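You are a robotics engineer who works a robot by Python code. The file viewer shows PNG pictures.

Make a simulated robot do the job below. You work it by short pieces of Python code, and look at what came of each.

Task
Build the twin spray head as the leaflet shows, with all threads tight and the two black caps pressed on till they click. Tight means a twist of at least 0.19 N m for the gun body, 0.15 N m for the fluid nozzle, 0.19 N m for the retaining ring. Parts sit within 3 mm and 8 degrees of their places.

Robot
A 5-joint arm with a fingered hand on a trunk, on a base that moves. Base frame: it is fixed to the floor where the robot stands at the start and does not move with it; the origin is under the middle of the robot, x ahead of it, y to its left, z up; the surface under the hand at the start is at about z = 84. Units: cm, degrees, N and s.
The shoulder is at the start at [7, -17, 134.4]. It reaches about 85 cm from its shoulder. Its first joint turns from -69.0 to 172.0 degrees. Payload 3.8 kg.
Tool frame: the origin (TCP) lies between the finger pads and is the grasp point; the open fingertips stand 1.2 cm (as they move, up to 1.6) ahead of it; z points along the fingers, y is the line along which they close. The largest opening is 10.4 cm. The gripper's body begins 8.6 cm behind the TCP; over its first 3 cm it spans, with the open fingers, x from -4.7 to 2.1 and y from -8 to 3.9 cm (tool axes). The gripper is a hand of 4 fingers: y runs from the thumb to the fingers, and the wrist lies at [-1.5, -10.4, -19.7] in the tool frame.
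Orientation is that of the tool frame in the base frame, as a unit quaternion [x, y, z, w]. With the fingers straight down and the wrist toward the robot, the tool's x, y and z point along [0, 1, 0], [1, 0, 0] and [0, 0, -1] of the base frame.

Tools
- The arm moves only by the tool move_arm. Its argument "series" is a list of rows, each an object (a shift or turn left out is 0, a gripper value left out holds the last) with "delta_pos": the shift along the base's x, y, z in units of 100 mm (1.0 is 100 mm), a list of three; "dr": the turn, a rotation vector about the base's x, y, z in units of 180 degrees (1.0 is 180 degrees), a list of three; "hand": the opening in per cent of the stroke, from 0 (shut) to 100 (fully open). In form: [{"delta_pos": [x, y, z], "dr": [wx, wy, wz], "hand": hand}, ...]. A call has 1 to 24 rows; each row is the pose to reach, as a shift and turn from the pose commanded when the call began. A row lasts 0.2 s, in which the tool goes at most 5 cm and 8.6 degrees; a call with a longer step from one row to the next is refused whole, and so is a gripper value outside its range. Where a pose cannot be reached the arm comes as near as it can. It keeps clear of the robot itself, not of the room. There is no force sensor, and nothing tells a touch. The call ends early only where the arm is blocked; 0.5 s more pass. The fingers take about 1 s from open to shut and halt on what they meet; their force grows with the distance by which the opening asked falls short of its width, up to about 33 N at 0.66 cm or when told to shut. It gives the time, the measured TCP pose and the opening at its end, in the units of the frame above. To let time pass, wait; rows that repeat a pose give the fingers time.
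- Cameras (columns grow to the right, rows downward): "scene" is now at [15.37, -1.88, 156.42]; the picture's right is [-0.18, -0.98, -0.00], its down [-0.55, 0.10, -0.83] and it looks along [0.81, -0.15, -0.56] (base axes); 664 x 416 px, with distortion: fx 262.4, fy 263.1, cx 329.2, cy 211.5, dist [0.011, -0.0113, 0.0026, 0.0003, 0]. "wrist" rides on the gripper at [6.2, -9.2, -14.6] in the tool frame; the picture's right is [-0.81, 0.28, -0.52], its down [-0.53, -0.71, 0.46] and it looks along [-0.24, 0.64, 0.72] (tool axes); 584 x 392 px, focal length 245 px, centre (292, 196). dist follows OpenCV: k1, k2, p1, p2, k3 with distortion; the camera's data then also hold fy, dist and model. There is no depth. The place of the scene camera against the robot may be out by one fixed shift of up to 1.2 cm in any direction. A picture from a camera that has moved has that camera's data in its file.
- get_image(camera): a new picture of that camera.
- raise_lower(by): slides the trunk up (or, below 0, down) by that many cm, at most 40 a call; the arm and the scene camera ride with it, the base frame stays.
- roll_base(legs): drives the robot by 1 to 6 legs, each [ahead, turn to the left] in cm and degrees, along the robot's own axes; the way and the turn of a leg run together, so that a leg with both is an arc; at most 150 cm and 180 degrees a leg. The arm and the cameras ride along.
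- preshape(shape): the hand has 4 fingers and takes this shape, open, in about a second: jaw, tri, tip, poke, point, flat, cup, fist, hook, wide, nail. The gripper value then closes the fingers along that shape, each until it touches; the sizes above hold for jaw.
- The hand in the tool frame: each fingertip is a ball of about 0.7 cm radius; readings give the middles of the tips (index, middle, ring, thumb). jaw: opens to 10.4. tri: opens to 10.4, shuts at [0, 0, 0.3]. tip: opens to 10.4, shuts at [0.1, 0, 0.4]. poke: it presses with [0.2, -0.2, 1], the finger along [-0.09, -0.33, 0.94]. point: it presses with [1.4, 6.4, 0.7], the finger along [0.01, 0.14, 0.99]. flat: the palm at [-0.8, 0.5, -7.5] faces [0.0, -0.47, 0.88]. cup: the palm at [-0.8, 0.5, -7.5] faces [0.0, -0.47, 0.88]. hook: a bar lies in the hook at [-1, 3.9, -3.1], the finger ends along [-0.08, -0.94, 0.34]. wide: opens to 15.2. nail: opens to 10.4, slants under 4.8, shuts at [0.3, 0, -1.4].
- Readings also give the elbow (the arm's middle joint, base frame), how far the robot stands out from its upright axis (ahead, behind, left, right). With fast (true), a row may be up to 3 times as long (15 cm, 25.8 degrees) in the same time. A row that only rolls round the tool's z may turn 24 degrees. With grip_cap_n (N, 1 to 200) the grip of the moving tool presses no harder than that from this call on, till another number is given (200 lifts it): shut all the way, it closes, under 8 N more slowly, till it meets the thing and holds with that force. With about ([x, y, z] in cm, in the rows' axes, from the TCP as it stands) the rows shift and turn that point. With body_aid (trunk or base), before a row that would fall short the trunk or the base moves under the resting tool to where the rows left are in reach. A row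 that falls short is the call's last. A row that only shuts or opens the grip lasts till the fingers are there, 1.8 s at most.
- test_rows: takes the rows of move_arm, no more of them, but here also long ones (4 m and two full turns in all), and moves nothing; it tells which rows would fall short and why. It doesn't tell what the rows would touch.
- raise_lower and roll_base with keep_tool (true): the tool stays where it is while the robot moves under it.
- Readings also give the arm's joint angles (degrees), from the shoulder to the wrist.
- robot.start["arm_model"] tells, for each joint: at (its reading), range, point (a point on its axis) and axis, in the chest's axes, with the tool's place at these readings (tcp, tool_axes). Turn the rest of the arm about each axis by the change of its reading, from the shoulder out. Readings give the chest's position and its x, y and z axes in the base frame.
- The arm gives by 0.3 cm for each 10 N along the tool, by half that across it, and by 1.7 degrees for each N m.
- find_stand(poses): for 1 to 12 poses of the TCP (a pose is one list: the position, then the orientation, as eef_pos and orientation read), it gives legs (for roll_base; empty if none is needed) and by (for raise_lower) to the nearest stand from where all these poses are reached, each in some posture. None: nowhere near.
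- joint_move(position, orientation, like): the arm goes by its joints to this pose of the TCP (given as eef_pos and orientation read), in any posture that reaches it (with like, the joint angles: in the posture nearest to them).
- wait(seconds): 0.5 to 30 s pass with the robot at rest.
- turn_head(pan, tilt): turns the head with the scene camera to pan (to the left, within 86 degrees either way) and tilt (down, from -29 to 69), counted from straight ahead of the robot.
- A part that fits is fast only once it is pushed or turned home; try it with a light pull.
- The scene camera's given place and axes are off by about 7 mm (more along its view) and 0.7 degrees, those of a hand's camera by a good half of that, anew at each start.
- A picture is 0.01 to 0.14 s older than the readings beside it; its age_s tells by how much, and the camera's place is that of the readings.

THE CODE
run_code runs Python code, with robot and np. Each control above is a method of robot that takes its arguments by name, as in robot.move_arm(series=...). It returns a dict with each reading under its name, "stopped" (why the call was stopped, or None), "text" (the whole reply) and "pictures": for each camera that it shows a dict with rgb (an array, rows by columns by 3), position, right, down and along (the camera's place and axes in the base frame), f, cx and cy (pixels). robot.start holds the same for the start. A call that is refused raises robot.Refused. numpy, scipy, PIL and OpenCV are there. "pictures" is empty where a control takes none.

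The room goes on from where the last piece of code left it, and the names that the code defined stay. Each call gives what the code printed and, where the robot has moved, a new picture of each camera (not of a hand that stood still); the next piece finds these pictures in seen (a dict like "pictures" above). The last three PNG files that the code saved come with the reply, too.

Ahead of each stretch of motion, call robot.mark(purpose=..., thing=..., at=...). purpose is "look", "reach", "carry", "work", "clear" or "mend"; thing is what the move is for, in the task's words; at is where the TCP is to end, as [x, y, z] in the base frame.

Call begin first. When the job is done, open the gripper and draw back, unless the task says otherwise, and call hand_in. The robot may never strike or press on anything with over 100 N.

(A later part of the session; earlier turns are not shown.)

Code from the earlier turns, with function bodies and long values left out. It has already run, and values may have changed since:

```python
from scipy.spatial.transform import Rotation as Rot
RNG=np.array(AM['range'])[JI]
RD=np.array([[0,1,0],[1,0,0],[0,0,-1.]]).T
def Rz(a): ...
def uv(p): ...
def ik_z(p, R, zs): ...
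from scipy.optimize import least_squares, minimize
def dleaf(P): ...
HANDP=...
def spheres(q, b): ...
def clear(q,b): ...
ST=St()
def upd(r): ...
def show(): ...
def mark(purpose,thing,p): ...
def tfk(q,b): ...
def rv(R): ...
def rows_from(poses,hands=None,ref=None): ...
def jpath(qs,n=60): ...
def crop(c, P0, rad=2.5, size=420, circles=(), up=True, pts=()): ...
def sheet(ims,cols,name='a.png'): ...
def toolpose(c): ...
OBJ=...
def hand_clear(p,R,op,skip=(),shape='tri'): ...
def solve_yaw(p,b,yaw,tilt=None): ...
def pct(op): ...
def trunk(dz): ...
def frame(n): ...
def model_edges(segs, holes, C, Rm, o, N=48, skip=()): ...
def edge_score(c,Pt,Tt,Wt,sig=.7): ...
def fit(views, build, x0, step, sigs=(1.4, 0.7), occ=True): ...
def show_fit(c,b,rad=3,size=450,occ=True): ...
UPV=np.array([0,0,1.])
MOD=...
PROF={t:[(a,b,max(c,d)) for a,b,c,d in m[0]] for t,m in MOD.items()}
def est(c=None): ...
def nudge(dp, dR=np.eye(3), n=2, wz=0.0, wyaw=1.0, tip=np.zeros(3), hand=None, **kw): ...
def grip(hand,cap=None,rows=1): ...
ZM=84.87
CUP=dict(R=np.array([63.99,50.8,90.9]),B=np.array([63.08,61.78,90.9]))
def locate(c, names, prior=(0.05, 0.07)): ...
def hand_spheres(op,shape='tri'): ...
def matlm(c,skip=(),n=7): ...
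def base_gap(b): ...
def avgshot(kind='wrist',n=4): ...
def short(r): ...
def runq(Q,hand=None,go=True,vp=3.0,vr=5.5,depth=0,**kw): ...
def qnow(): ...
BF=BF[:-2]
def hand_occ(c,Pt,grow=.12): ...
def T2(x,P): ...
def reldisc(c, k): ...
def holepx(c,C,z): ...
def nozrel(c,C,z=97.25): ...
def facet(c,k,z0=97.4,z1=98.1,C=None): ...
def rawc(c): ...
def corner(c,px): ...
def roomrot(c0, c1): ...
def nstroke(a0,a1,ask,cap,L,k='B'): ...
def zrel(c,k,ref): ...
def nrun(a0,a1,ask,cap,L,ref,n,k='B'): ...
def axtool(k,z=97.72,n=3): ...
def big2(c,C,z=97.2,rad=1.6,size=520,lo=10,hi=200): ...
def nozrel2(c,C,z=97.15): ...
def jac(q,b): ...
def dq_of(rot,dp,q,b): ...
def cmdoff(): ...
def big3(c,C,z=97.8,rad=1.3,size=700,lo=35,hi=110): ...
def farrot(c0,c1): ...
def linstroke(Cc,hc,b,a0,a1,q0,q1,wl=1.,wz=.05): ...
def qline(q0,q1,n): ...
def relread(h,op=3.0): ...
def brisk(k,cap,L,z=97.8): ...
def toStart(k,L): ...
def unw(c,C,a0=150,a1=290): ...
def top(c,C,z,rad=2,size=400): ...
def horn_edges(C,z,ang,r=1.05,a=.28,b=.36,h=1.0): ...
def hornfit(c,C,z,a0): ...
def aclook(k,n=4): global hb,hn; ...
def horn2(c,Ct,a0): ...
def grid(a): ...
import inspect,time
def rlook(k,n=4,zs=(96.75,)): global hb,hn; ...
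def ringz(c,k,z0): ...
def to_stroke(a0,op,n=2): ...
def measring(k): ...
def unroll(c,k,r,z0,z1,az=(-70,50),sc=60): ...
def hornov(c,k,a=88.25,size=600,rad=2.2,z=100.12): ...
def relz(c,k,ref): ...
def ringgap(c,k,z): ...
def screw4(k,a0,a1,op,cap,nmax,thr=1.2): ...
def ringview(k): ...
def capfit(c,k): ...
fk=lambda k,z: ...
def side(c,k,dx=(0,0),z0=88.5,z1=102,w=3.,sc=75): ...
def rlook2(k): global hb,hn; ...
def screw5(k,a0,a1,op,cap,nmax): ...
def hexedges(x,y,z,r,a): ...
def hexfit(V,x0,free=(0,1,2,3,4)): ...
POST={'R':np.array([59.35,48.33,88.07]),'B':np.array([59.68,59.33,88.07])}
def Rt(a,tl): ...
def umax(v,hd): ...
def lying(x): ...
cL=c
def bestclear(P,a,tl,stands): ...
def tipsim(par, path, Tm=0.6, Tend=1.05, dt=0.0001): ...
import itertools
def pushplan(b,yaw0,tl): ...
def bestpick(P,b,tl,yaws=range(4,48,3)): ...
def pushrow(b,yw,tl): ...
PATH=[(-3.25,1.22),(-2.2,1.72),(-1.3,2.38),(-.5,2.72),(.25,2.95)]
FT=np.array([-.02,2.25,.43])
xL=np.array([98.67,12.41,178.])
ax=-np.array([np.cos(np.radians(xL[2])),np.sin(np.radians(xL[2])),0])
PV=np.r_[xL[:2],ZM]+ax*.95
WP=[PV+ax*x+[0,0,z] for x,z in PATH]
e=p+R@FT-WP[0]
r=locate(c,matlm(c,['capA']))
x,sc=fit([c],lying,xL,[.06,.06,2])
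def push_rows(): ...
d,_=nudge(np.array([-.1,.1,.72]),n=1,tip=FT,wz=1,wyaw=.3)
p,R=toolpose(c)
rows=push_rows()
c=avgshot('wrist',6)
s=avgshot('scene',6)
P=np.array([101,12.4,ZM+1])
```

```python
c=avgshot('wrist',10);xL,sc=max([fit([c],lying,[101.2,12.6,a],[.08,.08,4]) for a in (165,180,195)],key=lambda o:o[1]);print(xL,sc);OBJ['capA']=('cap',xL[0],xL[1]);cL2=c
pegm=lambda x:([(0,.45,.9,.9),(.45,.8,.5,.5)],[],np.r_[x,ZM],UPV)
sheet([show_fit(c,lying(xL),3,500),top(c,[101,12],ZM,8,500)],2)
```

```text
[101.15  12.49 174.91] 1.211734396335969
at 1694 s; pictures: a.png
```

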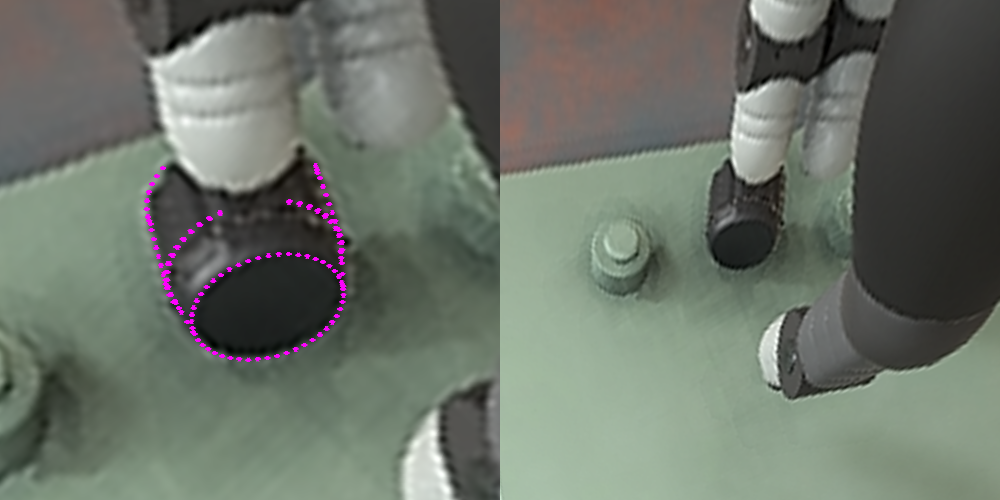

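```python
OBJ['peg2']=('peg',100.85,16.25);OBJ['peg3']=('peg',101.75,8.75);print(HANDP.round(1).tolist())
PROF['cupRing']=[(0,2.3,1.8),(2.3,7.0,2.2),(7,10.25,2.26),(10.2,12.7,1.49),(12.7,13.6,1.35)]
PL=np.array([BF[6][:2],BF[2][:2],BF[3][:2]])
def floorz(X):
    z=np.where((X[:,0]>44.7-2),84.,-99.);z=np.where((X[:,0]>78)&(X[:,1]<22),ZM,z)
    z=np.where((X[:,0]>55.3)&(X[:,0]<71.8)&(X[:,1]>40.5)&(X[:,1]<67),84.9,z);return np.where((X[:,0]>57)&(X[:,0]<70)&(X[:,1]>43.2)&(X[:,1]<64.2),87.52,z)
CAMS=np.array([[6.2,-9.2,-14.6,2.6]])
def fullclear(q,b,op,shape='tip',skip=()):
    Pn,r,p,R=spheres(q,b);leaf=np.minimum(dleaf(Pn)-r,Pn[:,1]+41.5-r).min()
    S=np.vstack([hand_spheres(op,shape),CAMS]);X=p+S[:,:3]@R.T;far=np.linalg.norm(S[:,:3],axis=1)>3.2
    A=np.vstack([Pn[:17],X[-1:]]);ra=np.r_[r[:17],2.6];tab=min((A[:,2]-ra-floorz(A+[3,0,0])).min(),(X[far,2]-S[far,3]-floorz(X[far])).min())
    gun=min((np.hypot(np.maximum(0,np.hypot(A[:,0]-CUP[k][0],A[:,1]-CUP[k][1])-2.3),np.maximum(0,A[:,2]-101.2))-ra).min() for k in 'RB')
    return np.array([leaf,tab,gun,hand_clear(p,R,op,skip,shape)[0]])
HT=np.array([.05,0,.35])
def reach(C,a,tl,stands,op=2.4,shape='tip',skip=(),hc=HT):
    R=Rt(a,tl);p=C-R@hc;out=[]
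    if hand_clear(p,R,op,skip,shape)[0]<.3: return out
    for b in stands:
        for z,q in solve_yaw(p,b,a,tl)[0]:
            if q[0]>-64.5 and q[1]<145 and q[2]>12 and z<146 and abs(q[3])<112 and abs(q[4])<169:
                f=fullclear(q,(*b,z),op,shape,skip);out.append((round(min(f[0],f[1]+1,f[2],f[3]+1.5),1),b,round(z,1),q.round().astype(int).tolist(),f.round(1).tolist()))
    return sorted(out,key=lambda o:-o[0])
SP=[(13.28,v,hd) for v in (30,22,11,0) for hd in range(44,130,8)]+[(5,v,hd) for v in (30,22,11) for hd in range(44,130,8)];SP=[b for b in SP if base_gap((*b,148))>.4]
t0=time.time()
for k in 'BR':
  print(k)
  for ty in (-45,-55,-65,-75,45,55,65):
    Y=range(30,135,15) if ty<0 else range(-75,30,15)
    print(ty,[(a,len(r),r[0][0]) for a in Y for r in [reach(POST[k]+[0,0,1.],a,(0,ty),SP)] if r])
print(time.time()-t0)
```

```text
[[6.2, -9.2, -14.6, 3.5], [-1.5, -7.0, -15.0, 4.5], [-1.2, -3.0, -10.0, 4.0], [-1.2, 2.0, -7.0, 4.0], [-1.0, 3.0, -3.0, 3.0], [0.0, -4.0, -5.0, 2.5], [0.0, 0.0, 0.0, 2.0]]
B
-45 [(30, 14, np.float64(2.9)), (45, 22, np.float64(2.9)), (60, 28, np.float64(2.9)), (75, 24, np.float64(2.9)), (90, 18, np.float64(2.9)), (105, 18, np.float64(2.9)), (120, 24, np.float64(3.1))]
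-55 [(30, 11, np.float64(2.6)), (45, 18, np.float64(2.6)), (60, 23, np.float64(2.6)), (75, 17, np.float64(2.6)), (90, 15, np.float64(2.6)), (105, 21, np.float64(2.6)), (120, 16, np.float64(2.8))]
-65 [(30, 8, np.float64(2.2)), (45, 11, np.float64(2.2)), (60, 16, np.float64(2.2)), (75, 16, np.float64(2.2)), (90, 11, np.float64(2.3)), (105, 13, np.float64(2.5)), (120, 12, np.float64(2.5))]
-75 [(30, 4, np.float64(1.4)), (45, 5, np.float64(1.4)), (60, 10, np.float64(1.4)), (75, 13, np.float64(1.4)), (90, 9, np.float64(1.4)), (105, 9, np.float64(1.4)), (120, 8, np.float64(1.4))]
45 [(-75, 1, np.float64(3.2)), (-60, 4, np.float64(3.2)), (-45, 12, np.float64(2.7)), (-30, 16, np.float64(2.7)), (-15, 20, np.float64(2.4))]
55 [(-75, 6, np.float64(2.9)), (-60, 11, np.float64(3.2)), (-45, 14, np.float64(1.8)), (-30, 13, np.float64(1.8)), (-15, 15, np.float64(1.8)), (0, 16, np.float64(1.8))]
65 [(-75, 7, np.float64(2.6)), (-60, 7, np.float64(2.5)), (-45, 11, np.float64(0.8)), (-30, 11, np.float64(0.8)), (-15, 12, np.float64(0.8)), (0, 14, np.float64(0.8))]
R
-45 [(30, 17, np.float64(2.9)), (45, 24, np.float64(2.9)), (60, 21, np.float64(2.9)), (75, 16, np.float64(2.9)), (90, 17, np.float64(2.9)), (105, 15, np.float64(3.1)), (120, 24, np.float64(1.4))]
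-55 [(30, 12, np.float64(2.6)), (45, 19, np.float64(2.6)), (60, 16, np.float64(2.6)), (75, 14, np.float64(2.6)), (90, 12, np.float64(2.6)), (105, 11, np.float64(2.8)), (120, 16, np.float64(0.6))]
-65 [(30, 9, np.float64(2.2)), (45, 13, np.float64(2.2)), (60, 10, np.float64(2.2)), (75, 9, np.float64(2.2)), (90, 7, np.float64(2.3)), (105, 12, np.float64(2.5)), (120, 12, np.float64(-0.5))]
-75 [(30, 5, np.float64(1.4)), (45, 6, np.float64(1.4)), (60, 4, np.float64(1.4)), (75, 5, np.float64(1.4)), (90, 6, np.float64(1.4)), (105, 8, np.float64(1.4)), (120, 8, np.float64(-1.6))]
45 [(-75, 5, np.float64(3.2)), (-60, 12, np.float64(3.5)), (-45, 13, np.float64(3.2)), (-30, 13, np.float64(2.7)), (-15, 12, np.float64(2.4))]
55 [(-75, 7, np.float64(2.9)), (-60, 14, np.float64(3.2)), (-45, 10, np.float64(3.2)), (-30, 8, np.float64(1.9)), (-15, 10, np.float64(1.9))]
65 [(-75, 8, np.float64(2.9)), (-60, 5, np.float64(2.9)), (-45, 6, np.float64(2.5)), (-30, 5, np.float64(1.0)), (-15, 9, np.float64(1.0)), (0, 9, np.float64(-0.4))]
9.388712167739868
at 1694 s; pictures: none, as the robot has not moved
```

```python
def reachR(C,R,stands,op=3.,shape='tip',skip=(),hc=HT):
    p=C-R@hc;out=[]
    if hand_clear(p,R,op,skip,shape)[0]<0: return out
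    for b in stands:
        Rb=Rz(b[2])
        for z,q in ik_z(Rb.T@(p-[b[0],b[1],0]),Rb.T@R,np.arange(85,149,1.)):
            if q[0]<20 and q[1]>10 and q[0]>-64.5 and q[1]<145 and q[2]>10 and z<144 and abs(q[3])<112 and abs(q[4])<169:
                f=fullclear(q,(*b,z),op,shape,skip);out.append((round(float(min(f[0],f[1]+1.5,f[2],f[3]+2.5)),1),tuple(float(v) for v in b),round(float(z),1),q.round().astype(int).tolist(),f.round(1).tolist()))
    return sorted(out,key=lambda o:-o[0])
S3=[(round(umax(0,hd)-.3,1),v,hd) for v in range(30,-14,-4) for hd in (32,36,40,44,50,56,64,72,80,88)];S3=[b for b in S3 if base_gap((*b,148))>.4];print(len(S3))
C=np.r_[xL[:2],ZM+1.07];t0=time.time()
for a in (85,78,72,66):
  for ty in (-30,-40,-50):
    best=[]
    for gam in (-10,0,10):
        axv=np.array([np.cos(np.radians(a-90)),np.sin(np.radians(a-90)),0]);R=Rot.from_rotvec(axv*np.radians(gam)).as_matrix()@Rt(a,(0,ty));r=reachR(C,R,S3,skip=['capA'])
        if r: best.append((r[0][0],gam,r[0]))
    if best: print(a,ty,max(best,key=lambda b:b[0])[1:])
print(time.time()-t0)
```

```text
110
85 -30 (0, (-3.5, (14.1, -6.0, 88.0), 118.1, [-47, 84, 27, 37, 67], [-3.5, 1.5, 42.0, 0.1]))
85 -40 (0, (-1.9, (13.3, -6.0, 80.0), 117.7, [-43, 89, 47, 16, 58], [-1.9, 1.4, 42.9, 0.1]))
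85 -50 (10, (-3.1, (13.1, -10.0, 72.0), 107.4, [-29, 95, 64, -1, 53], [-3.1, 0.9, 43.4, 0.1]))
78 -30 (0, (-1.5, (13.3, 2.0, 80.0), 119.2, [-48, 86, 35, 30, 68], [-1.5, 1.5, 40.8, 0.3]))
78 -40 (0, (-0.9, (13.3, -6.0, 80.0), 118.3, [-47, 91, 50, 7, 66], [-0.9, 1.4, 41.0, 0.2]))
78 -50 (0, (-2.2, (13.6, -6.0, 64.0), 107.8, [-50, 117, 68, -8, 74], [-2.2, 1.2, 39.3, 0.1]))
72 -30 (-10, (2.5, (17.4, 22.0, 44.0), 112.7, [-57, 121, 59, 22, 78], [2.5, 1.0, 35.6, 0.1]))
72 -40 (0, (0.2, (14.7, 6.0, 56.0), 111.0, [-50, 115, 68, 0, 78], [0.2, 1.4, 39.3, 0.3]))
72 -50 (0, (-0.2, (15.8, -6.0, 50.0), 108.7, [-64, 145, 69, -15, 100], [-0.2, 1.2, 37.5, 0.2]))
66 -30 (-10, (2.5, (17.4, 26.0, 44.0), 114.8, [-59, 118, 57, 20, 81], [2.9, 1.0, 33.4, 0.2]))
66 -40 (-10, (2.3, (17.7, 26.0, 40.0), 113.6, [-56, 122, 69, 4, 74], [2.9, 0.8, 34.7, 0.0]))
66 -50 (0, (1.8, (17.4, 6.0, 44.0), 109.2, [-58, 139, 81, -22, 93], [1.8, 1.2, 35.6, 0.3]))
7.804222345352173
at 1694 s; pictures: none, as the robot has not moved
```

```python
PROF['peg']=[(0,.45,.85),(.45,.9,.45)]
axo=-np.array([np.cos(np.radians(xL[2])),np.sin(np.radians(xL[2])),0]);C=np.r_[xL[:2],ZM+1.07]+axo*.2
def pickR(a,ty,gam): return Rot.from_rotvec(np.array([np.cos(np.radians(a-90)),np.sin(np.radians(a-90)),0])*np.radians(gam)).as_matrix()@Rt(a,(0,ty))
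res=[]
for b in [tuple(ST.b[:3].round(2)),(17.35,26,40),(17.4,22,44),(17.7,22,40)]:
  rr=[]
  for a in range(66,88,3):
    for ty in (-15,-20,-25,-30,-35,-40):
      for gam in (-12,-8,-4,0):
        r=reachR(C,pickR(a,ty,gam),[b],op=2.7,skip=['capA'])
        if r and r[0][4][0]>1.3: rr.append((a,ty,gam,r[0]))
  rr.sort(key=lambda o:(-o[0],-o[3][4][0]));print(b)
  for o in rr[:5]: print('  ',o)
for k in 'BR':
  for a,ty in ((-30,55),(-45,55),(-60,55),(-45,60),(-60,60),(-75,60),(-60,65)):
    r=reach(POST[k]+[0,0,.8],a,(0,ty),SP);print(k,a,ty,str([o for o in r if o[1][0]>13][:2]).replace('np.float64',''))
```

```text
(np.float64(17.45), np.float64(26.18), np.float64(43.96))
   (75, -30, -12, (1.6, (17.45, 26.18, 43.96), 112.6, [-57, 118, 54, 29, 72], [1.6, 1.2, 32.6, 0.0]))
   (72, -35, -12, (2.5, (17.45, 26.18, 43.96), 114.6, [-57, 117, 60, 17, 70], [2.6, 1.1, 33.7, 0.0]))
   (72, -30, -12, (2.2, (17.45, 26.18, 43.96), 113.5, [-59, 118, 54, 26, 75], [2.2, 1.2, 32.7, 0.1]))
   (69, -35, -12, (2.6, (17.45, 26.18, 43.96), 115.3, [-59, 118, 61, 15, 73], [3.2, 1.1, 33.7, 0.1]))
   (69, -30, -12, (2.7, (17.45, 26.18, 43.96), 114.4, [-60, 119, 55, 24, 78], [2.7, 1.2, 32.8, 0.2]))
(17.35, 26, 40)
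   (72, -35, -12, (1.5, (17.35, 26.0, 40.0), 111.4, [-56, 123, 60, 19, 73], [1.5, 1.1, 33.7, 0.0]))
   (69, -35, -12, (2.2, (17.35, 26.0, 40.0), 112.5, [-58, 124, 61, 17, 77], [2.2, 1.1, 33.7, 0.1]))
   (69, -30, -12, (1.5, (17.35, 26.0, 40.0), 111.3, [-60, 126, 55, 26, 81], [1.5, 1.2, 32.9, 0.2]))
   (66, -40, -12, (2.5, (17.35, 26.0, 40.0), 114.0, [-59, 124, 66, 6, 76], [3.0, 1.0, 34.2, 0.0]))
   (66, -35, -12, (2.6, (17.35, 26.0, 40.0), 113.6, [-60, 125, 61, 14, 81], [2.9, 1.1, 33.7, 0.1]))
(17.4, 22, 44)
   (75, -30, -12, (2.3, (17.4, 22.0, 44.0), 112.3, [-58, 122, 56, 26, 76], [2.3, 1.2, 35.2, 0.0]))
   (75, -35, -8, (1.4, (17.4, 22.0, 44.0), 111.6, [-52, 118, 64, 18, 70], [1.4, 1.3, 36.4, 0.1]))
   (72, -35, -12, (2.5, (17.4, 22.0, 44.0), 114.2, [-58, 121, 63, 14, 75], [3.4, 1.1, 36.0, 0.0]))
   (72, -30, -12, (2.6, (17.4, 22.0, 44.0), 113.3, [-59, 123, 57, 23, 80], [2.9, 1.2, 35.3, 0.1]))
   (72, -35, -8, (2.1, (17.4, 22.0, 44.0), 112.5, [-53, 118, 65, 14, 73], [2.1, 1.3, 36.5, 0.2]))
(17.7, 22, 40)
   (72, -35, -12, (2.5, (17.7, 22.0, 40.0), 111.6, [-57, 128, 64, 16, 78], [2.6, 1.1, 36.1, 0.0]))
   (72, -30, -12, (2.0, (17.7, 22.0, 40.0), 110.5, [-58, 129, 58, 25, 82], [2.0, 1.2, 35.3, 0.1]))
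   (69, -35, -12, (2.6, (17.7, 22.0, 40.0), 112.9, [-60, 129, 64, 13, 82], [3.3, 1.1, 36.1, 0.1]))
   (69, -30, -12, (2.7, (17.7, 22.0, 40.0), 111.8, [-60, 130, 58, 22, 86], [2.7, 1.2, 35.3, 0.2]))
   (69, -35, -8, (2.0, (17.7, 22.0, 40.0), 110.6, [-54, 126, 66, 13, 80], [2.0, 1.3, 36.5, 0.2]))
B -30 55 [((1.6), (13.28, 22, 108), (125.3), [-57, 74, 126, -104, -148], [4.8, 0.6, 9.5, 1.3]), ((1.6), (13.28, 11, 116), (129.0), [-41, 64, 107, -95, -162], [3.8, 0.6, 11.9, 1.3])]
B -45 55 [((1.6), (13.28, 30, 116), (129.7), [-62, 57, 122, -109, -139], [9.6, 0.6, 10.5, 1.7]), ((1.6), (13.28, 22, 116), (131.4), [-46, 55, 112, -107, -153], [6.0, 0.6, 11.0, 1.7])]
B -60 55 [((3.0), (13.28, 30, 124), (140.7), [-45, 38, 95, -102, -142], [14.9, 2.0, 13.7, 2.2]), ((3.0), (13.28, 22, 124), (141.7), [-32, 40, 83, -101, -151], [14.4, 2.0, 13.7, 2.2])]
B -45 60 [((1.1), (13.28, 22, 116), (128.2), [-49, 58, 116, -112, -147], [5.4, 0.1, 9.6, 1.7]), ((1.1), (13.28, 22, 124), (132.7), [-53, 53, 107, -105, -141], [9.8, 0.1, 12.2, 1.7])]
B -60 60 [((2.7), (13.28, 30, 124), (136.8), [-48, 41, 101, -109, -137], [13.3, 1.7, 13.1, 2.2]), ((2.7), (13.28, 22, 124), (137.9), [-36, 43, 90, -107, -146], [12.3, 1.7, 14.0, 2.2])]
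B -75 60 [((2.6), (13.28, 30, 124), (145.3), [-29, 32, 72, -103, -140], [20.1, 1.6, 14.2, 2.7]), ((2.6), (13.28, 22, 124), (143.4), [-18, 36, 65, -104, -147], [18.9, 1.6, 14.2, 2.7])]
B -60 65 []
R -30 55 [((1.7), (13.28, 11, 108), (125.1), [-57, 74, 127, -105, -149], [1.9, 0.7, 13.7, 1.3]), ((1.7), (13.28, 0, 116), (128.8), [-41, 64, 107, -96, -163], [3.7, 0.7, 13.7, 1.3])]
R -45 55 [((3.0), (13.28, 11, 116), (131.1), [-46, 55, 113, -108, -153], [4.1, 2.0, 13.8, 1.7]), ((3.0), (13.28, 11, 124), (135.8), [-50, 49, 103, -100, -146], [7.4, 2.0, 13.8, 1.7])]
R -60 55 [((3.0), (13.28, 22, 124), (139.3), [-50, 38, 100, -104, -139], [8.4, 2.0, 13.7, 2.2]), ((3.0), (13.28, 11, 124), (141.5), [-32, 40, 84, -102, -150], [8.4, 2.0, 13.7, 2.2])]
R -45 60 [((2.7), (13.28, 11, 124), (132.5), [-53, 53, 108, -105, -141], [6.7, 1.7, 14.6, 1.7]), ((2.7), (13.28, 0, 124), (132.7), [-34, 53, 93, -102, -156], [7.3, 1.7, 14.6, 1.7])]
R -60 60 [((2.9), (13.28, 22, 124), (135.4), [-54, 40, 107, -110, -134], [8.3, 1.9, 14.5, 2.2]), ((2.9), (13.28, 11, 124), (137.6), [-36, 43, 91, -108, -146], [8.3, 1.9, 14.5, 2.2])]
R -75 60 [((2.9), (13.28, 22, 124), (145.0), [-33, 31, 77, -103, -137], [9.8, 1.9, 13.9, 2.7]), ((2.9), (13.28, 11, 124), (143.3), [-18, 36, 66, -105, -147], [9.8, 1.9, 13.9, 2.7])]
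R -60 65 []
at 1694 s; pictures: none, as the robot has not moved
```

```python
R1=pickR(72,-33,-12);a_t=R1.T@axo;print('opening in tool',a_t.round(2),'tips z',(R1@[0,1.7,0])[2].round(2))
b0=tuple(ST.b[:3].round(2));r=reachR(C,R1,[b0],op=2.7,skip=['capA']);print(r)
def setdown_opts(a_t,spots,b,leans=(0,10,20,28),top=3):
    out=[]
    for lean_ in leans:
        o=[]
        for spot in spots:
            for az in range(-180,180,8):
                # lean is about the pinch line, back toward the lying direction
                a2=Rot.from_rotvec([0,np.radians(lean_),0]).apply(a_t);ax_=np.cross(a2,[0,0,1.]);Rr=Rot.from_rotvec(ax_/np.linalg.norm(ax_)*np.arccos(a2[2])).as_matrix()
                R=Rz(az)@RD@Rr;r=reachR(np.r_[spot,ZM+1.1],R,[b],op=2.7,skip=['capA'])
                if r: o.append((r[0][0],spot,az,r[0][2:]))
        o.sort(key=lambda x:-x[0]);print('lean',lean_,len(o))
        for x in o[:top]: print('   ',x)
        out.append(o)
    return out
t0=time.time();O=setdown_opts(a_t,[(93,14),(93,9),(96,12),(91,18),(84,19),(80,28),(86,28),(92,28)],b0);print(time.time()-t0)
s=avgshot('scene',4);sheet([top(cL,[92,10],ZM,16,700)],1)
```

```text
opening in tool [-0.84  0.22  0.49] tips z -0.35
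[(2.5, (17.45, 26.18, 43.96), 114.2, [-58, 117, 58, 21, 72], [2.5, 1.1, 33.3, 0.1])]
lean 0 62
    (-1.2, (92, 28), -52, (114.0, [-55, 119, 105, -49, -135], [-1.2, -0.5, 20.6, 4.1]))
    (-2.2, (96, 12), -68, (118.2, [-55, 102, 92, -44, -139], [-2.2, -0.7, 31.5, 0.6]))
    (-3.4, (92, 28), -44, (138.1, [5, 33, 57, -11, 121], [-3.4, -0.7, 23.3, 3.9]))
lean 10 78
    (1.1, (92, 28), -44, (117.5, [-58, 120, 99, -35, -142], [1.1, 0.2, 22.4, 4.6]))
    (0.8, (96, 12), -60, (121.5, [-61, 106, 85, -30, -143], [0.8, 0.2, 33.8, 2.5]))
    (-0.1, (92, 28), -36, (115.1, [-49, 112, 98, -26, -158], [-0.1, 0.2, 24.7, 4.8]))
lean 20 96
    (2.6, (92, 28), -36, (121.0, [-63, 124, 91, -23, -147], [3.7, 1.1, 23.6, 6.0]))
    (2.6, (92, 28), -28, (118.2, [-56, 119, 90, -15, -160], [3.4, 1.1, 24.9, 6.5]))
    (2.4, (96, 12), -44, (122.0, [-59, 105, 75, -9, -161], [2.4, 1.1, 37.7, 2.6]))
lean 28 81
    (3.8, (92, 28), -20, (120.0, [-60, 123, 83, -5, -165], [5.5, 2.3, 24.7, 7.8]))
    (3.7, (86, 28), 4, (118.9, [-51, 113, 88, 7, 165], [3.7, 2.4, 23.4, 7.4]))
    (3.6, (86, 28), 12, (117.2, [-50, 114, 84, 16, 159], [3.6, 2.4, 24.2, 7.9]))
2.0255930423736572
at 1694 s; pictures: a.png
```

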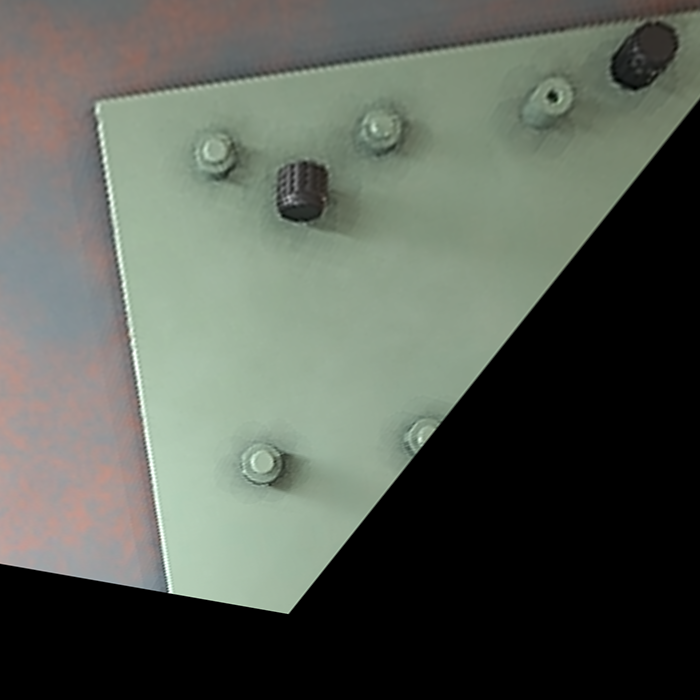

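```python
def sdR(a_t,lean_,az):
    a2=Rot.from_rotvec([0,np.radians(lean_),0]).apply(a_t);ax_=np.cross(a2,[0,0,1.]);return Rz(az)@RD@Rot.from_rotvec(ax_/np.linalg.norm(ax_)*np.arccos(a2[2])).as_matrix()
for nm,at in (('askew',a_t),('aligned',np.array([-.84,0,.545]))):
  for lean_ in (20,25,30):
    o=[]
    for spot in [(93,17),(91,18),(95,16),(93,14),(95,13),(90,17.5),(97,17),(92,11)]:
        for az in range(-30,40,4):
            r=reachR(np.r_[spot,ZM+1.1],sdR(at,lean_,az),[b0],op=2.7,skip=['capA'])
            if r and r[0][3][4]>0: o.append((r[0][0],spot,az,r[0][2:]))
    o.sort(key=lambda x:-x[0]);print(nm,lean_,o[:2])
```

```text
askew 20 [(0.5, (91, 18), -14, (120.2, [-48, 98, 77, 10, 168], [0.5, 1.1, 34.2, 3.0])), (0.3, (91, 18), -10, (119.4, [-47, 99, 75, 15, 166], [0.3, 1.1, 34.8, 2.9]))]
askew 25 [(2.2, (91, 18), -10, (120.4, [-51, 103, 75, 12, 167], [2.2, 1.5, 33.6, 3.0])), (2.1, (90, 17.5), -14, (122.3, [-52, 101, 79, 6, 168], [2.1, 1.5, 33.1, 2.4]))]
askew 30 [(3.1, (93, 17), -6, (118.9, [-55, 108, 68, 20, 167], [3.2, 1.6, 34.9, 3.4])), (3.1, (91, 18), -6, (120.9, [-55, 107, 73, 14, 166], [3.8, 1.6, 32.9, 3.0]))]
aligned 20 [(-0.7, (95, 16), -22, (119.3, [-46, 98, 83, -14, 168], [-0.7, 1.9, 33.0, 2.5])), (-1.0, (95, 16), -18, (118.9, [-44, 97, 81, -8, 164], [-1.0, 1.9, 33.6, 2.4]))]
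aligned 25 [(1.2, (95, 16), -18, (119.9, [-50, 103, 80, -10, 168], [1.2, 2.0, 32.8, 2.4])), (1.0, (97, 17), -14, (117.1, [-50, 106, 75, -3, 168], [1.0, 2.0, 33.6, 0.4]))]
aligned 30 [(2.8, (95, 16), -14, (120.6, [-54, 106, 78, -8, 167], [2.8, 2.1, 32.4, 2.3])), (2.6, (93, 17), -14, (121.9, [-54, 105, 83, -13, 166], [2.6, 2.1, 30.4, 3.4]))]
at 1694 s; pictures: none, as the robot has not moved
```

```python
op=2.9;r=reachR(C,R1,[b0],op=2.7,skip=['capA'])[0];g=C-R1@HT
Rb=Rz(b0[2]);zt,qg=[(z,q) for z,q in ik_z(Rb.T@(g-[b0[0],b0[1],0]),Rb.T@R1,np.arange(85,149,1.)) if abs(z-r[2])<.2][0];print(zt,qg)
Q=jpath([qnow(),qg]);fc=np.array([fullclear(q,ST.b,10.4 if i<10 else 8,'tip') for i,q in enumerate(Q)]).min(0);print(fc,min(tfk(q,ST.b)[0][2] for q in Q));assert fc.min()>.5
mark('mend','black cap',g)
upd(robot.preshape(shape='tip'));print(ST.tips.round(2).tolist(),ST.op)
assert runq(Q,hand=pct(op))
trunk(g[2]+2.5-ST.p[2]);show();print(ST.tips.round(2).tolist())
c=avgshot('wrist',8);est(c);p,R=toolpose(c);x,sc=fit([c],lying,xL,[.06,.06,3]);print(x.round(2),xL.round(2),round(sc,2),'pinch',(p+R@HT).round(2),'want',C.round(2))
sheet([show_fit(c,lying(x),4,600)],1)
```

```text
114.24068021766053 [-57.59 117.31  58.06  20.74  71.98]
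[ 7.44  2.59 32.2   2.75] 89.41214718425306
[[0.02, 5.57, 0.31], [-0.82, -0.34, -4.39], [-2.52, -0.67, -5.45], [-0.12, -5.85, 0.23]] 10.07
t 1700.3 p [101.16  12.69  88.91] yaw 75.7 z-axis [ 26.73 -18.97] q [-57.4 117.4  58.1  20.8  71.9] b [ 17.32  26.24  43.97 116.68] op 2.88 stop None
[[0.01, 2.17, 0.36], [-0.87, -0.44, -4.76], [-2.52, -0.67, -5.45], [-0.04, -2.24, 0.38]]
[101.    12.73 173.95] [101.15  12.49 174.91] 1.13 pinch [101.27  12.65  88.63] want [101.35  12.47  85.94]
at 1700 s; pictures: scene, wrist, a.png
```

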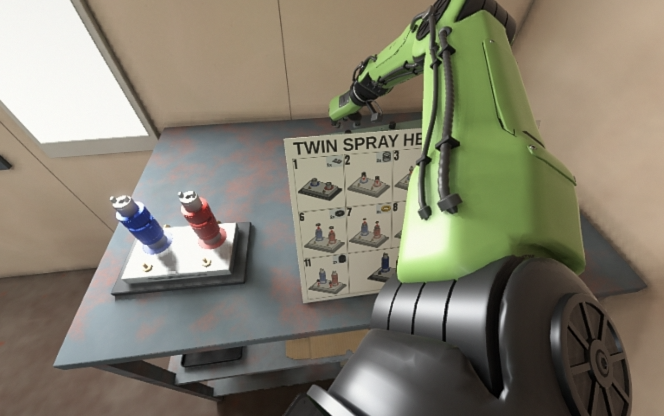

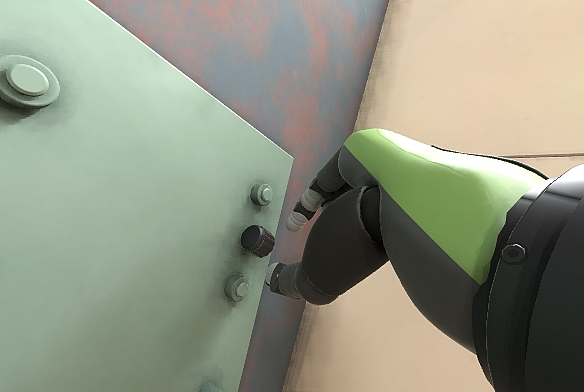

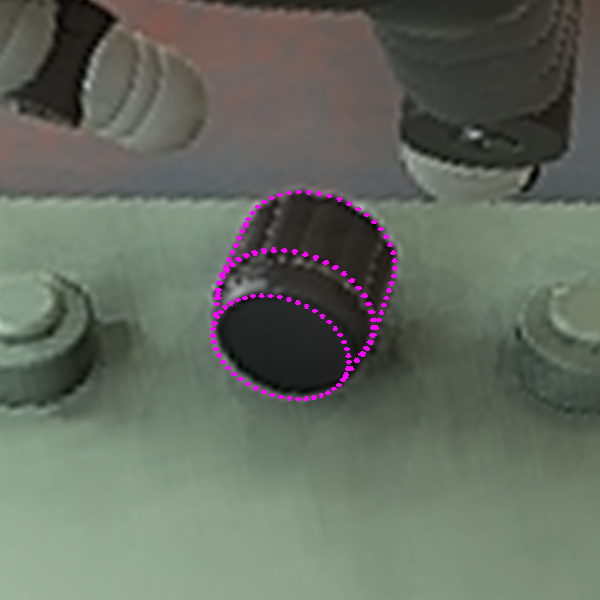

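```python
HT=np.array([-.02,-.03,.37]);xL=x.copy();axo=-np.array([np.cos(np.radians(xL[2])),np.sin(np.radians(xL[2])),0]);C=np.r_[xL[:2],ZM+1.06]+axo*.1
e=p+R@HT-C;d,_=nudge(np.r_[-e[:2]*.8,0],n=1,tip=HT,wz=.3,wyaw=.3);print(e.round(2),d.round(2))
trunk(-e[2]-d[2]+.03)
c=avgshot('wrist',8);est(c);p,R=toolpose(c);x,sc=fit([c],lying,xL,[.06,.06,3]);axo=-np.array([np.cos(np.radians(x[2])),np.sin(np.radians(x[2])),0]);Cc=np.r_[x[:2],ZM+1.06]
print(x.round(2),round(sc,2),'pinch-centre',(p+R@HT-Cc).round(2),'cap centre in tool',(R.T@(Cc-p)).round(2),'opening in tool',(R.T@axo).round(2),ST.tips[[0,3]].round(2).tolist())
sheet([show_fit(c,lying(x),4,600)],1)
```

```text
[ 0.24 -0.11  2.73] [-0.18  0.09 -0.09]
[101.3   12.55 172.61] 0.96 pinch-centre [ 0.01 -0.05  0.31] cap centre in tool [0.16 0.08 0.6 ] opening in tool [-0.84  0.17  0.51] [[-0.08, 2.13, 0.42], [-0.04, -2.24, 0.38]]
at 1702 s; pictures: scene, wrist, a.png
```

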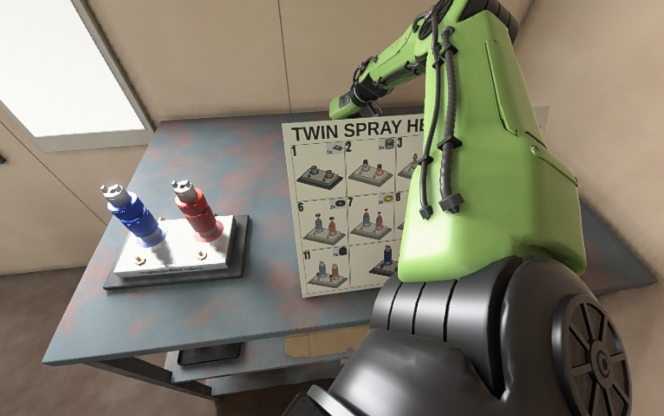

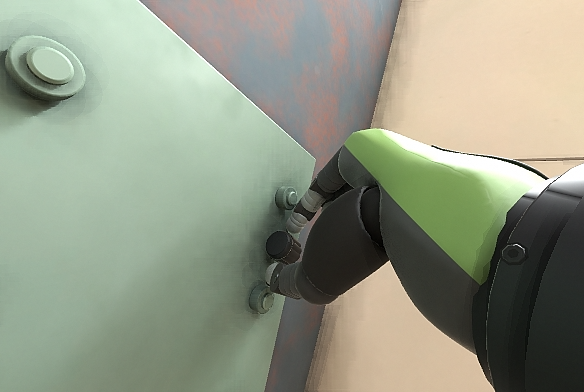

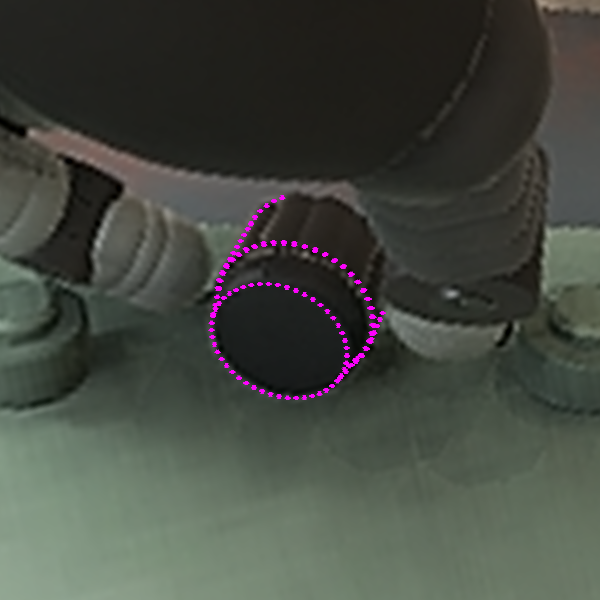

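```python
trunk(-.22)
c=avgshot('wrist',6);p,R=toolpose(c);x,sc=fit([c],lying,x,[.06,.06,3]);print(x.round(2),'pinch-centre',(p+R@HT-np.r_[x[:2],ZM+1.06]).round(2),ST.tips[[0,3]].round(2).tolist());im0=show_fit(c,lying(x),3,500)
grip(pct(1.4),5,3)
c=avgshot('wrist',8);p,R=toolpose(c);x,sc=fit([c],lying,x,[.06,.06,3]);axo=-np.array([np.cos(np.radians(x[2])),np.sin(np.radians(x[2])),0]);Cc=np.r_[x[:2],ZM+1.06]
cc_t=R.T@(Cc-p);a_t=R.T@axo;print('op',ST.op,x.round(2),round(sc,2),'cap centre in tool',cc_t.round(2),'opening in tool',a_t.round(2),ST.tips[[0,3]].round(2).tolist())
sheet([im0,show_fit(c,lying(x),3,500)],2)
```

```text
[101.93  12.58 164.79] pinch-centre [-0.71  0.19  0.1 ] [[0.01, 2.07, 0.35], [-0.02, -2.29, 0.32]]
op 1.97 [102.    12.64 157.49] 0.84 cap centre in tool [-0.64  0.15  0.82] opening in tool [-0.82 -0.09  0.56] [[0.03, 1.58, 0.4], [0.0, -1.65, 0.3]]
at 1704 s; pictures: scene, wrist, a.png
```

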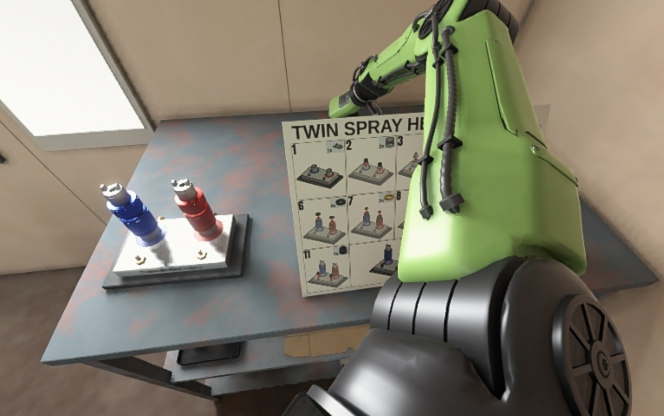

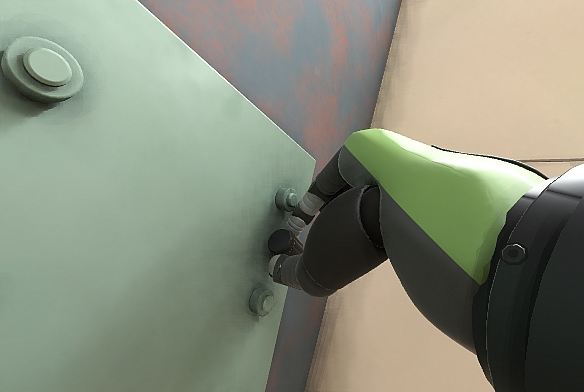

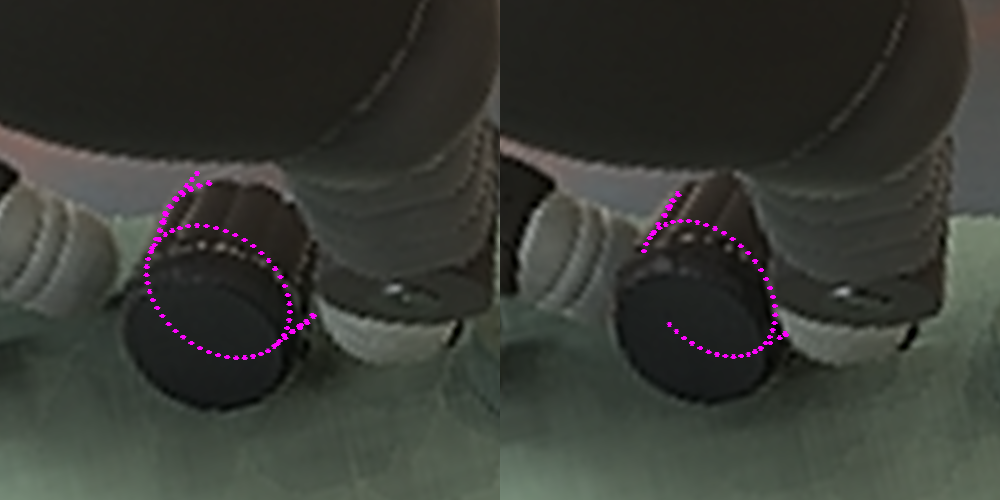

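```python
def gridfit(c,build,x0,spans,n=7,sig=.8):
    best=[]
    for d in itertools.product(*[np.linspace(-s,s,n if s else 1) for s in spans]):
        x=np.array(x0)+d;b=build(x);Rm=frame(b[3]);P_,T_,Wt=model_edges(b[0],b[1],np.array(b[2]),Rm,uv(c['position']),skip=());Pt=b[2]+P_@Rm.T;m=~hand_occ(c,Pt)
        if m.sum()>12: best.append((edge_score(c,Pt[m],(T_@Rm.T)[m],Wt[m],sig),x))
    x=max(best,key=lambda b:b[0])[1];return fit([c],build,x,np.maximum(np.array(spans)/n*.6,1e-4),sigs=(.7,))
x,sc=gridfit(c,lying,[101.25,12.6,170],[.3,.3,8]);axo=-np.array([np.cos(np.radians(x[2])),np.sin(np.radians(x[2])),0]);Cc=np.r_[x[:2],ZM+1.06]
cc_t=R.T@(Cc-p);a_t=R.T@axo;print(x.round(2),round(sc,2),'cap centre in tool',cc_t.round(2),'opening in tool',a_t.round(2));im0=show_fit(c,lying(x),3,500);cGrip=c
trunk(2.0)
c=avgshot('wrist',8);p,R=toolpose(c);print(ST.op,ST.tips[[0,3]].round(2).tolist())
sheet([im0,show_fit(c,(*MOD['cap'],p+R@(cc_t+.95*a_t),-R@a_t),3,500)],2)
```

```text
[101.08  12.85 167.78] 1.0 cap centre in tool [0.15 0.08 0.32] opening in tool [-0.84  0.09  0.53]
2.15 [[-0.02, 1.74, 0.39], [0.12, -1.63, 0.23]]
at 1705 s; pictures: scene, wrist, a.png
```

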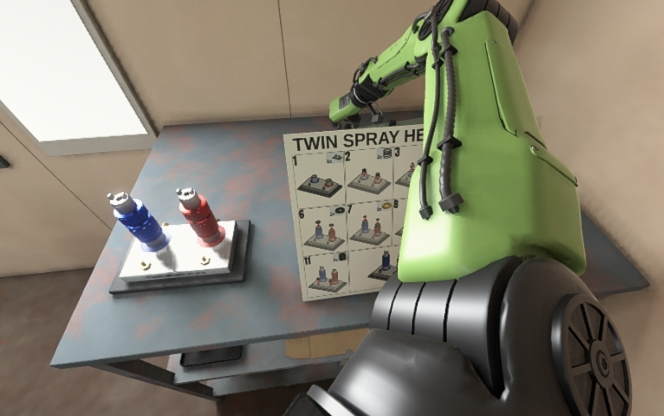

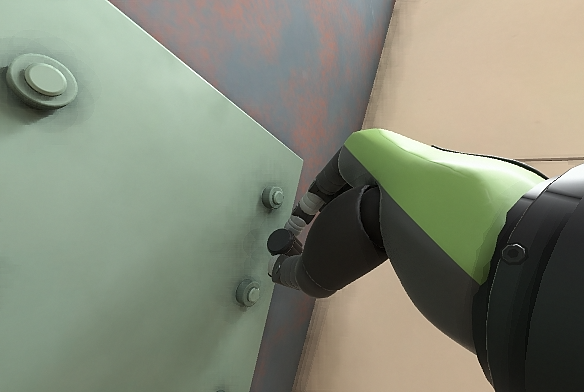

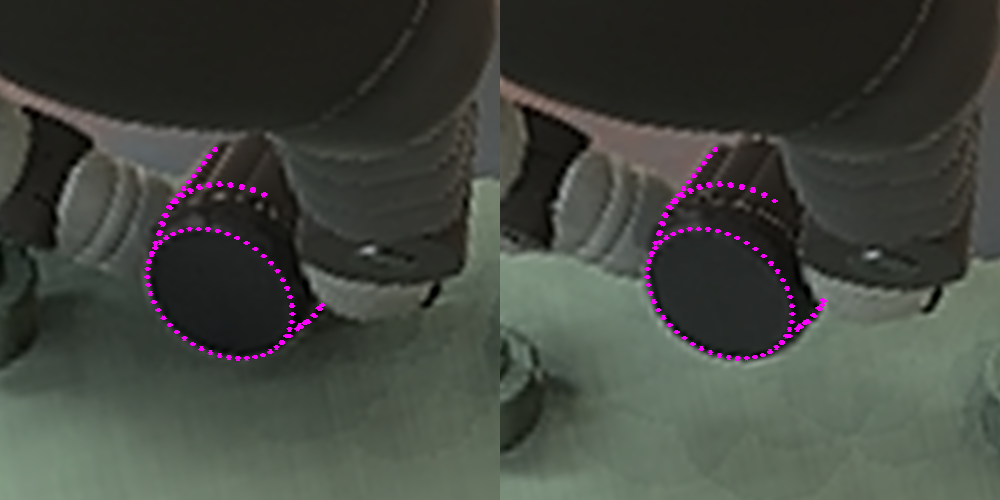

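```python
def capinhand(c,cc0,a0):
    p,R=toolpose(c);e1=np.cross(a0,[0,1,0]);e1/=np.linalg.norm(e1);e2=np.cross(a0,e1)
    def f(x):
        a=a0+e1*x[2]+e2*x[3];a/=np.linalg.norm(a);return (*MOD['cap'],p+R@(cc0+[x[0],0,x[1]]+.95*a),-R@a)
    x,s=fit([c],f,[0,0,0,0],[.04,.04,.03,.03],sigs=(.8,));a=a0+e1*x[2]+e2*x[3];a/=np.linalg.norm(a);return cc0+[x[0],0,x[1]],a,s,show_fit(c,f(x),2.5,500)
print(capinhand(c,cc_t,a_t)[:3])
b0=tuple(ST.b[:3].round(2));OBJ.pop('capA')
for lean_ in (18,22,26):
    o=[]
    for spot in [(93,17),(91,18),(95,16),(93,14),(95,13),(90,17.5),(92,16),(94,18),(92,11)]:
        for az in range(-40,30,3):
            r=reachR(np.r_[spot,ZM+1.35],sdR(a_t,lean_,az),[b0],op=2.9,hc=cc_t)
            if r and r[0][3][4]>0: o.append((r[0][0],spot,az,r[0][2:]))
    o.sort(key=lambda x:-x[0]);print(lean_,o[:3])
```

```text
(array([0.18, 0.08, 0.33]), array([-0.85,  0.08,  0.52]), np.float64(1.1669234679269724))
18 [(-0.4, (94, 18), -19, (119.1, [-45, 98, 81, -5, 169], [-0.4, 1.7, 33.1, 3.1])), (-0.7, (95, 16), -19, (118.9, [-45, 97, 77, 0, 168], [-0.7, 1.7, 35.3, 2.4])), (-0.7, (94, 18), -16, (118.7, [-44, 98, 80, -1, 166], [-0.7, 1.7, 33.5, 3.1]))]
22 [(1.1, (94, 18), -16, (119.5, [-48, 102, 80, -2, 169], [1.1, 2.1, 32.8, 3.1])), (0.9, (94, 18), -13, (119.0, [-47, 101, 78, 1, 166], [0.9, 2.1, 33.2, 3.0])), (0.8, (93, 17), -19, (121.1, [-49, 99, 82, -7, 169], [0.8, 2.1, 32.7, 3.4]))]
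26 [(2.5, (94, 18), -13, (119.9, [-52, 105, 78, 0, 168], [2.5, 2.1, 32.4, 3.0])), (2.3, (93, 17), -16, (121.6, [-52, 103, 80, -5, 169], [2.3, 2.1, 32.4, 3.5])), (2.3, (94, 18), -10, (119.4, [-50, 105, 76, 3, 165], [2.3, 2.1, 32.8, 3.0]))]
at 1705 s; pictures: none, as the robot has not moved
```

```python
cc_t,a_t,_,_=capinhand(c,cc_t,a_t)
Rs=sdR(a_t,25,-15);Cs=np.array([93.3,17,ZM+1.33]);r=reachR(Cs,Rs,[b0],op=2.9,hc=cc_t);print(r);r=[x for x in r if x[3][4]>0][0];g=Cs-Rs@cc_t
def solveR(g,R,b,z0): 
    Rb=Rz(b[2]);return min(ik_z(Rb.T@(g-[b[0],b[1],0]),Rb.T@R,np.arange(85,149,1.)),key=lambda s:abs(s[0]-z0))
zt,qg=solveR(g,Rs,b0,r[2]);Q=jpath([qnow(),qg]);zc=zt+3.5;fc=np.array([fullclear(q,(*b0,zc),2.9) for q in Q]).min(0);print(zt,qg,fc,min(tfk(q,(*b0,zc))[0][2] for q in Q)-ZM)
assert fc.min()>1.5 and min(tfk(q,(*b0,zc))[0][2] for q in Q)-ZM>3.5
mark('mend','black cap',g)
trunk(zc-ST.b[3]);assert runq(Q)
trunk(g[2]+1.-ST.p[2]);show()
c=avgshot('wrist',8);p,R=toolpose(c);cc2,a2,sc,im=capinhand(c,cc_t,a_t);aw=R@a2;ln=np.degrees(np.arccos(-aw[2]));Cw=p+R@cc2
print(cc2.round(2),a2.round(2),round(sc,2),'lean %.1f'%ln,'rim above mat %.2f'%(Cw[2]-1.08*np.sin(np.radians(ln))-.95*np.cos(np.radians(ln))-ZM),Cw.round(2));sheet([im],1)
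```

```text
[(1.4, (17.55, 26.22, 43.95), 120.8, [-49, 101, 80, -3, 166], [1.4, 2.1, 32.9, 3.5])]
120.77718400988005 [-49.49 100.81  79.83  -3.18 166.14] [ 3.81  5.62 32.67  5.17] 5.0104419840202326
t 1712.6 p [92.82 16.56 87.46] yaw -15.1 z-axis [ 3.63 31.47] q [-49.6 100.8  79.9  -3.3 166.1] b [ 17.34  26.1   43.97 121.84] op 2.12 stop None
[0.19 0.08 0.28] [-0.85  0.11  0.52] 1.26 lean 25.5 rim above mat 1.15 [93.02 16.9  87.34]
at 1713 s; pictures: scene, wrist, a.png
```

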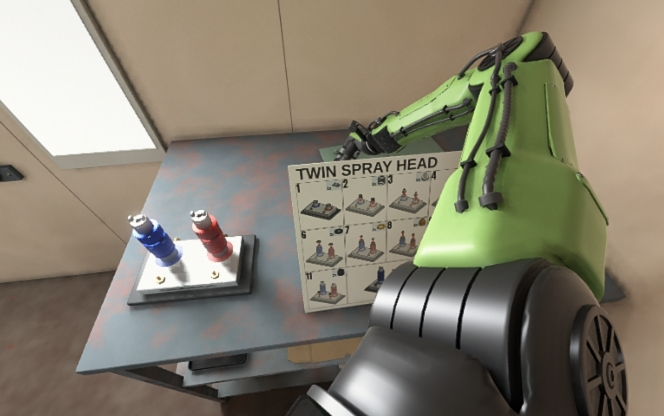

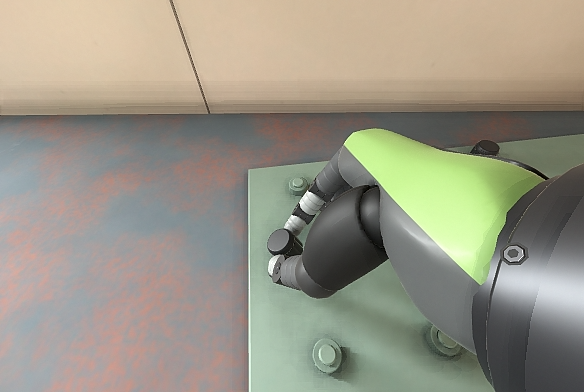

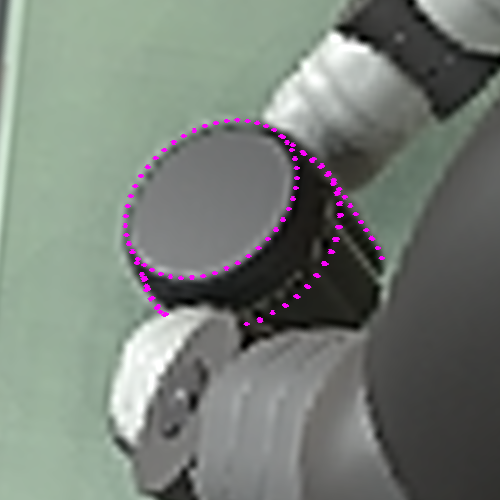

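```python
print(fullclear(qnow(),ST.b-[0,0,0,1.38],2.9).round(1))
trunk(-1.36)
c=avgshot('wrist',8);p,R=toolpose(c)
best=max([capinhand(c,cc2,Rot.from_rotvec([0,-np.radians(d),0]).apply(a2)) for d in (0,8,16,24)],key=lambda o:o[2]);cc3,a3,sc,im=best;aw=R@a3;ln=np.degrees(np.arccos(-aw[2]));Cw=p+R@cc3
print(ST.op,cc3.round(2),a3.round(2),round(sc,2),'lean %.1f'%ln,'rim above mat %.2f'%(Cw[2]-1.08*np.sin(np.radians(ln))-.95*np.cos(np.radians(ln))-ZM),Cw.round(2));sheet([im],1)
```

```text
[ 0.9  1.7 32.8  3. ]
2.17 [0.18 0.08 0.24] [-0.89  0.04  0.46] 1.04 lean 29.1 rim above mat -0.11 [93.24 16.93 86.11]
at 1713 s; pictures: scene, wrist, a.png
```

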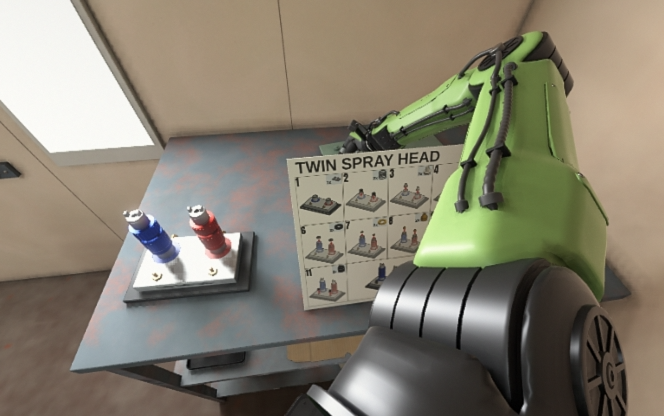

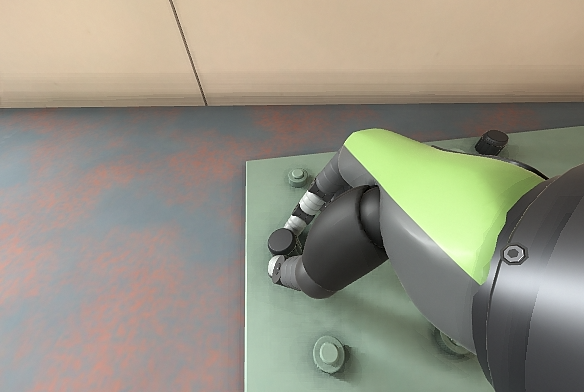

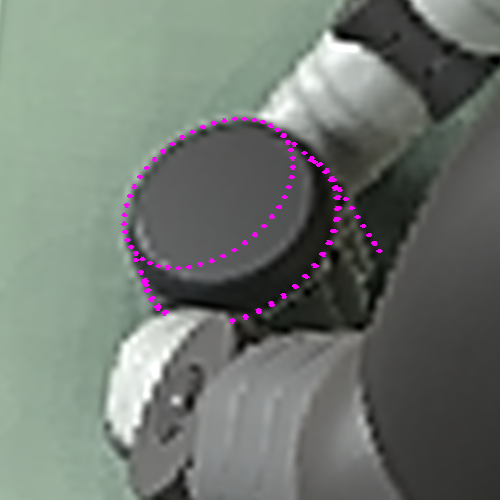

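```python
grip(pct(3.4),None,2)
c=avgshot('wrist',8);p,R=toolpose(c);stand=lambda x:(*MOD['cap'],np.r_[x[:2],ZM],UPV)
x,sc=gridfit(c,stand,[93.2,16.7],[.6,.6],9);print(x.round(2),round(sc,2),ST.op);sheet([show_fit(c,stand(x),3,600)],1)
```

```text
[93.04 16.55] 1.14 3.59
at 1715 s; pictures: scene, wrist, a.png
```

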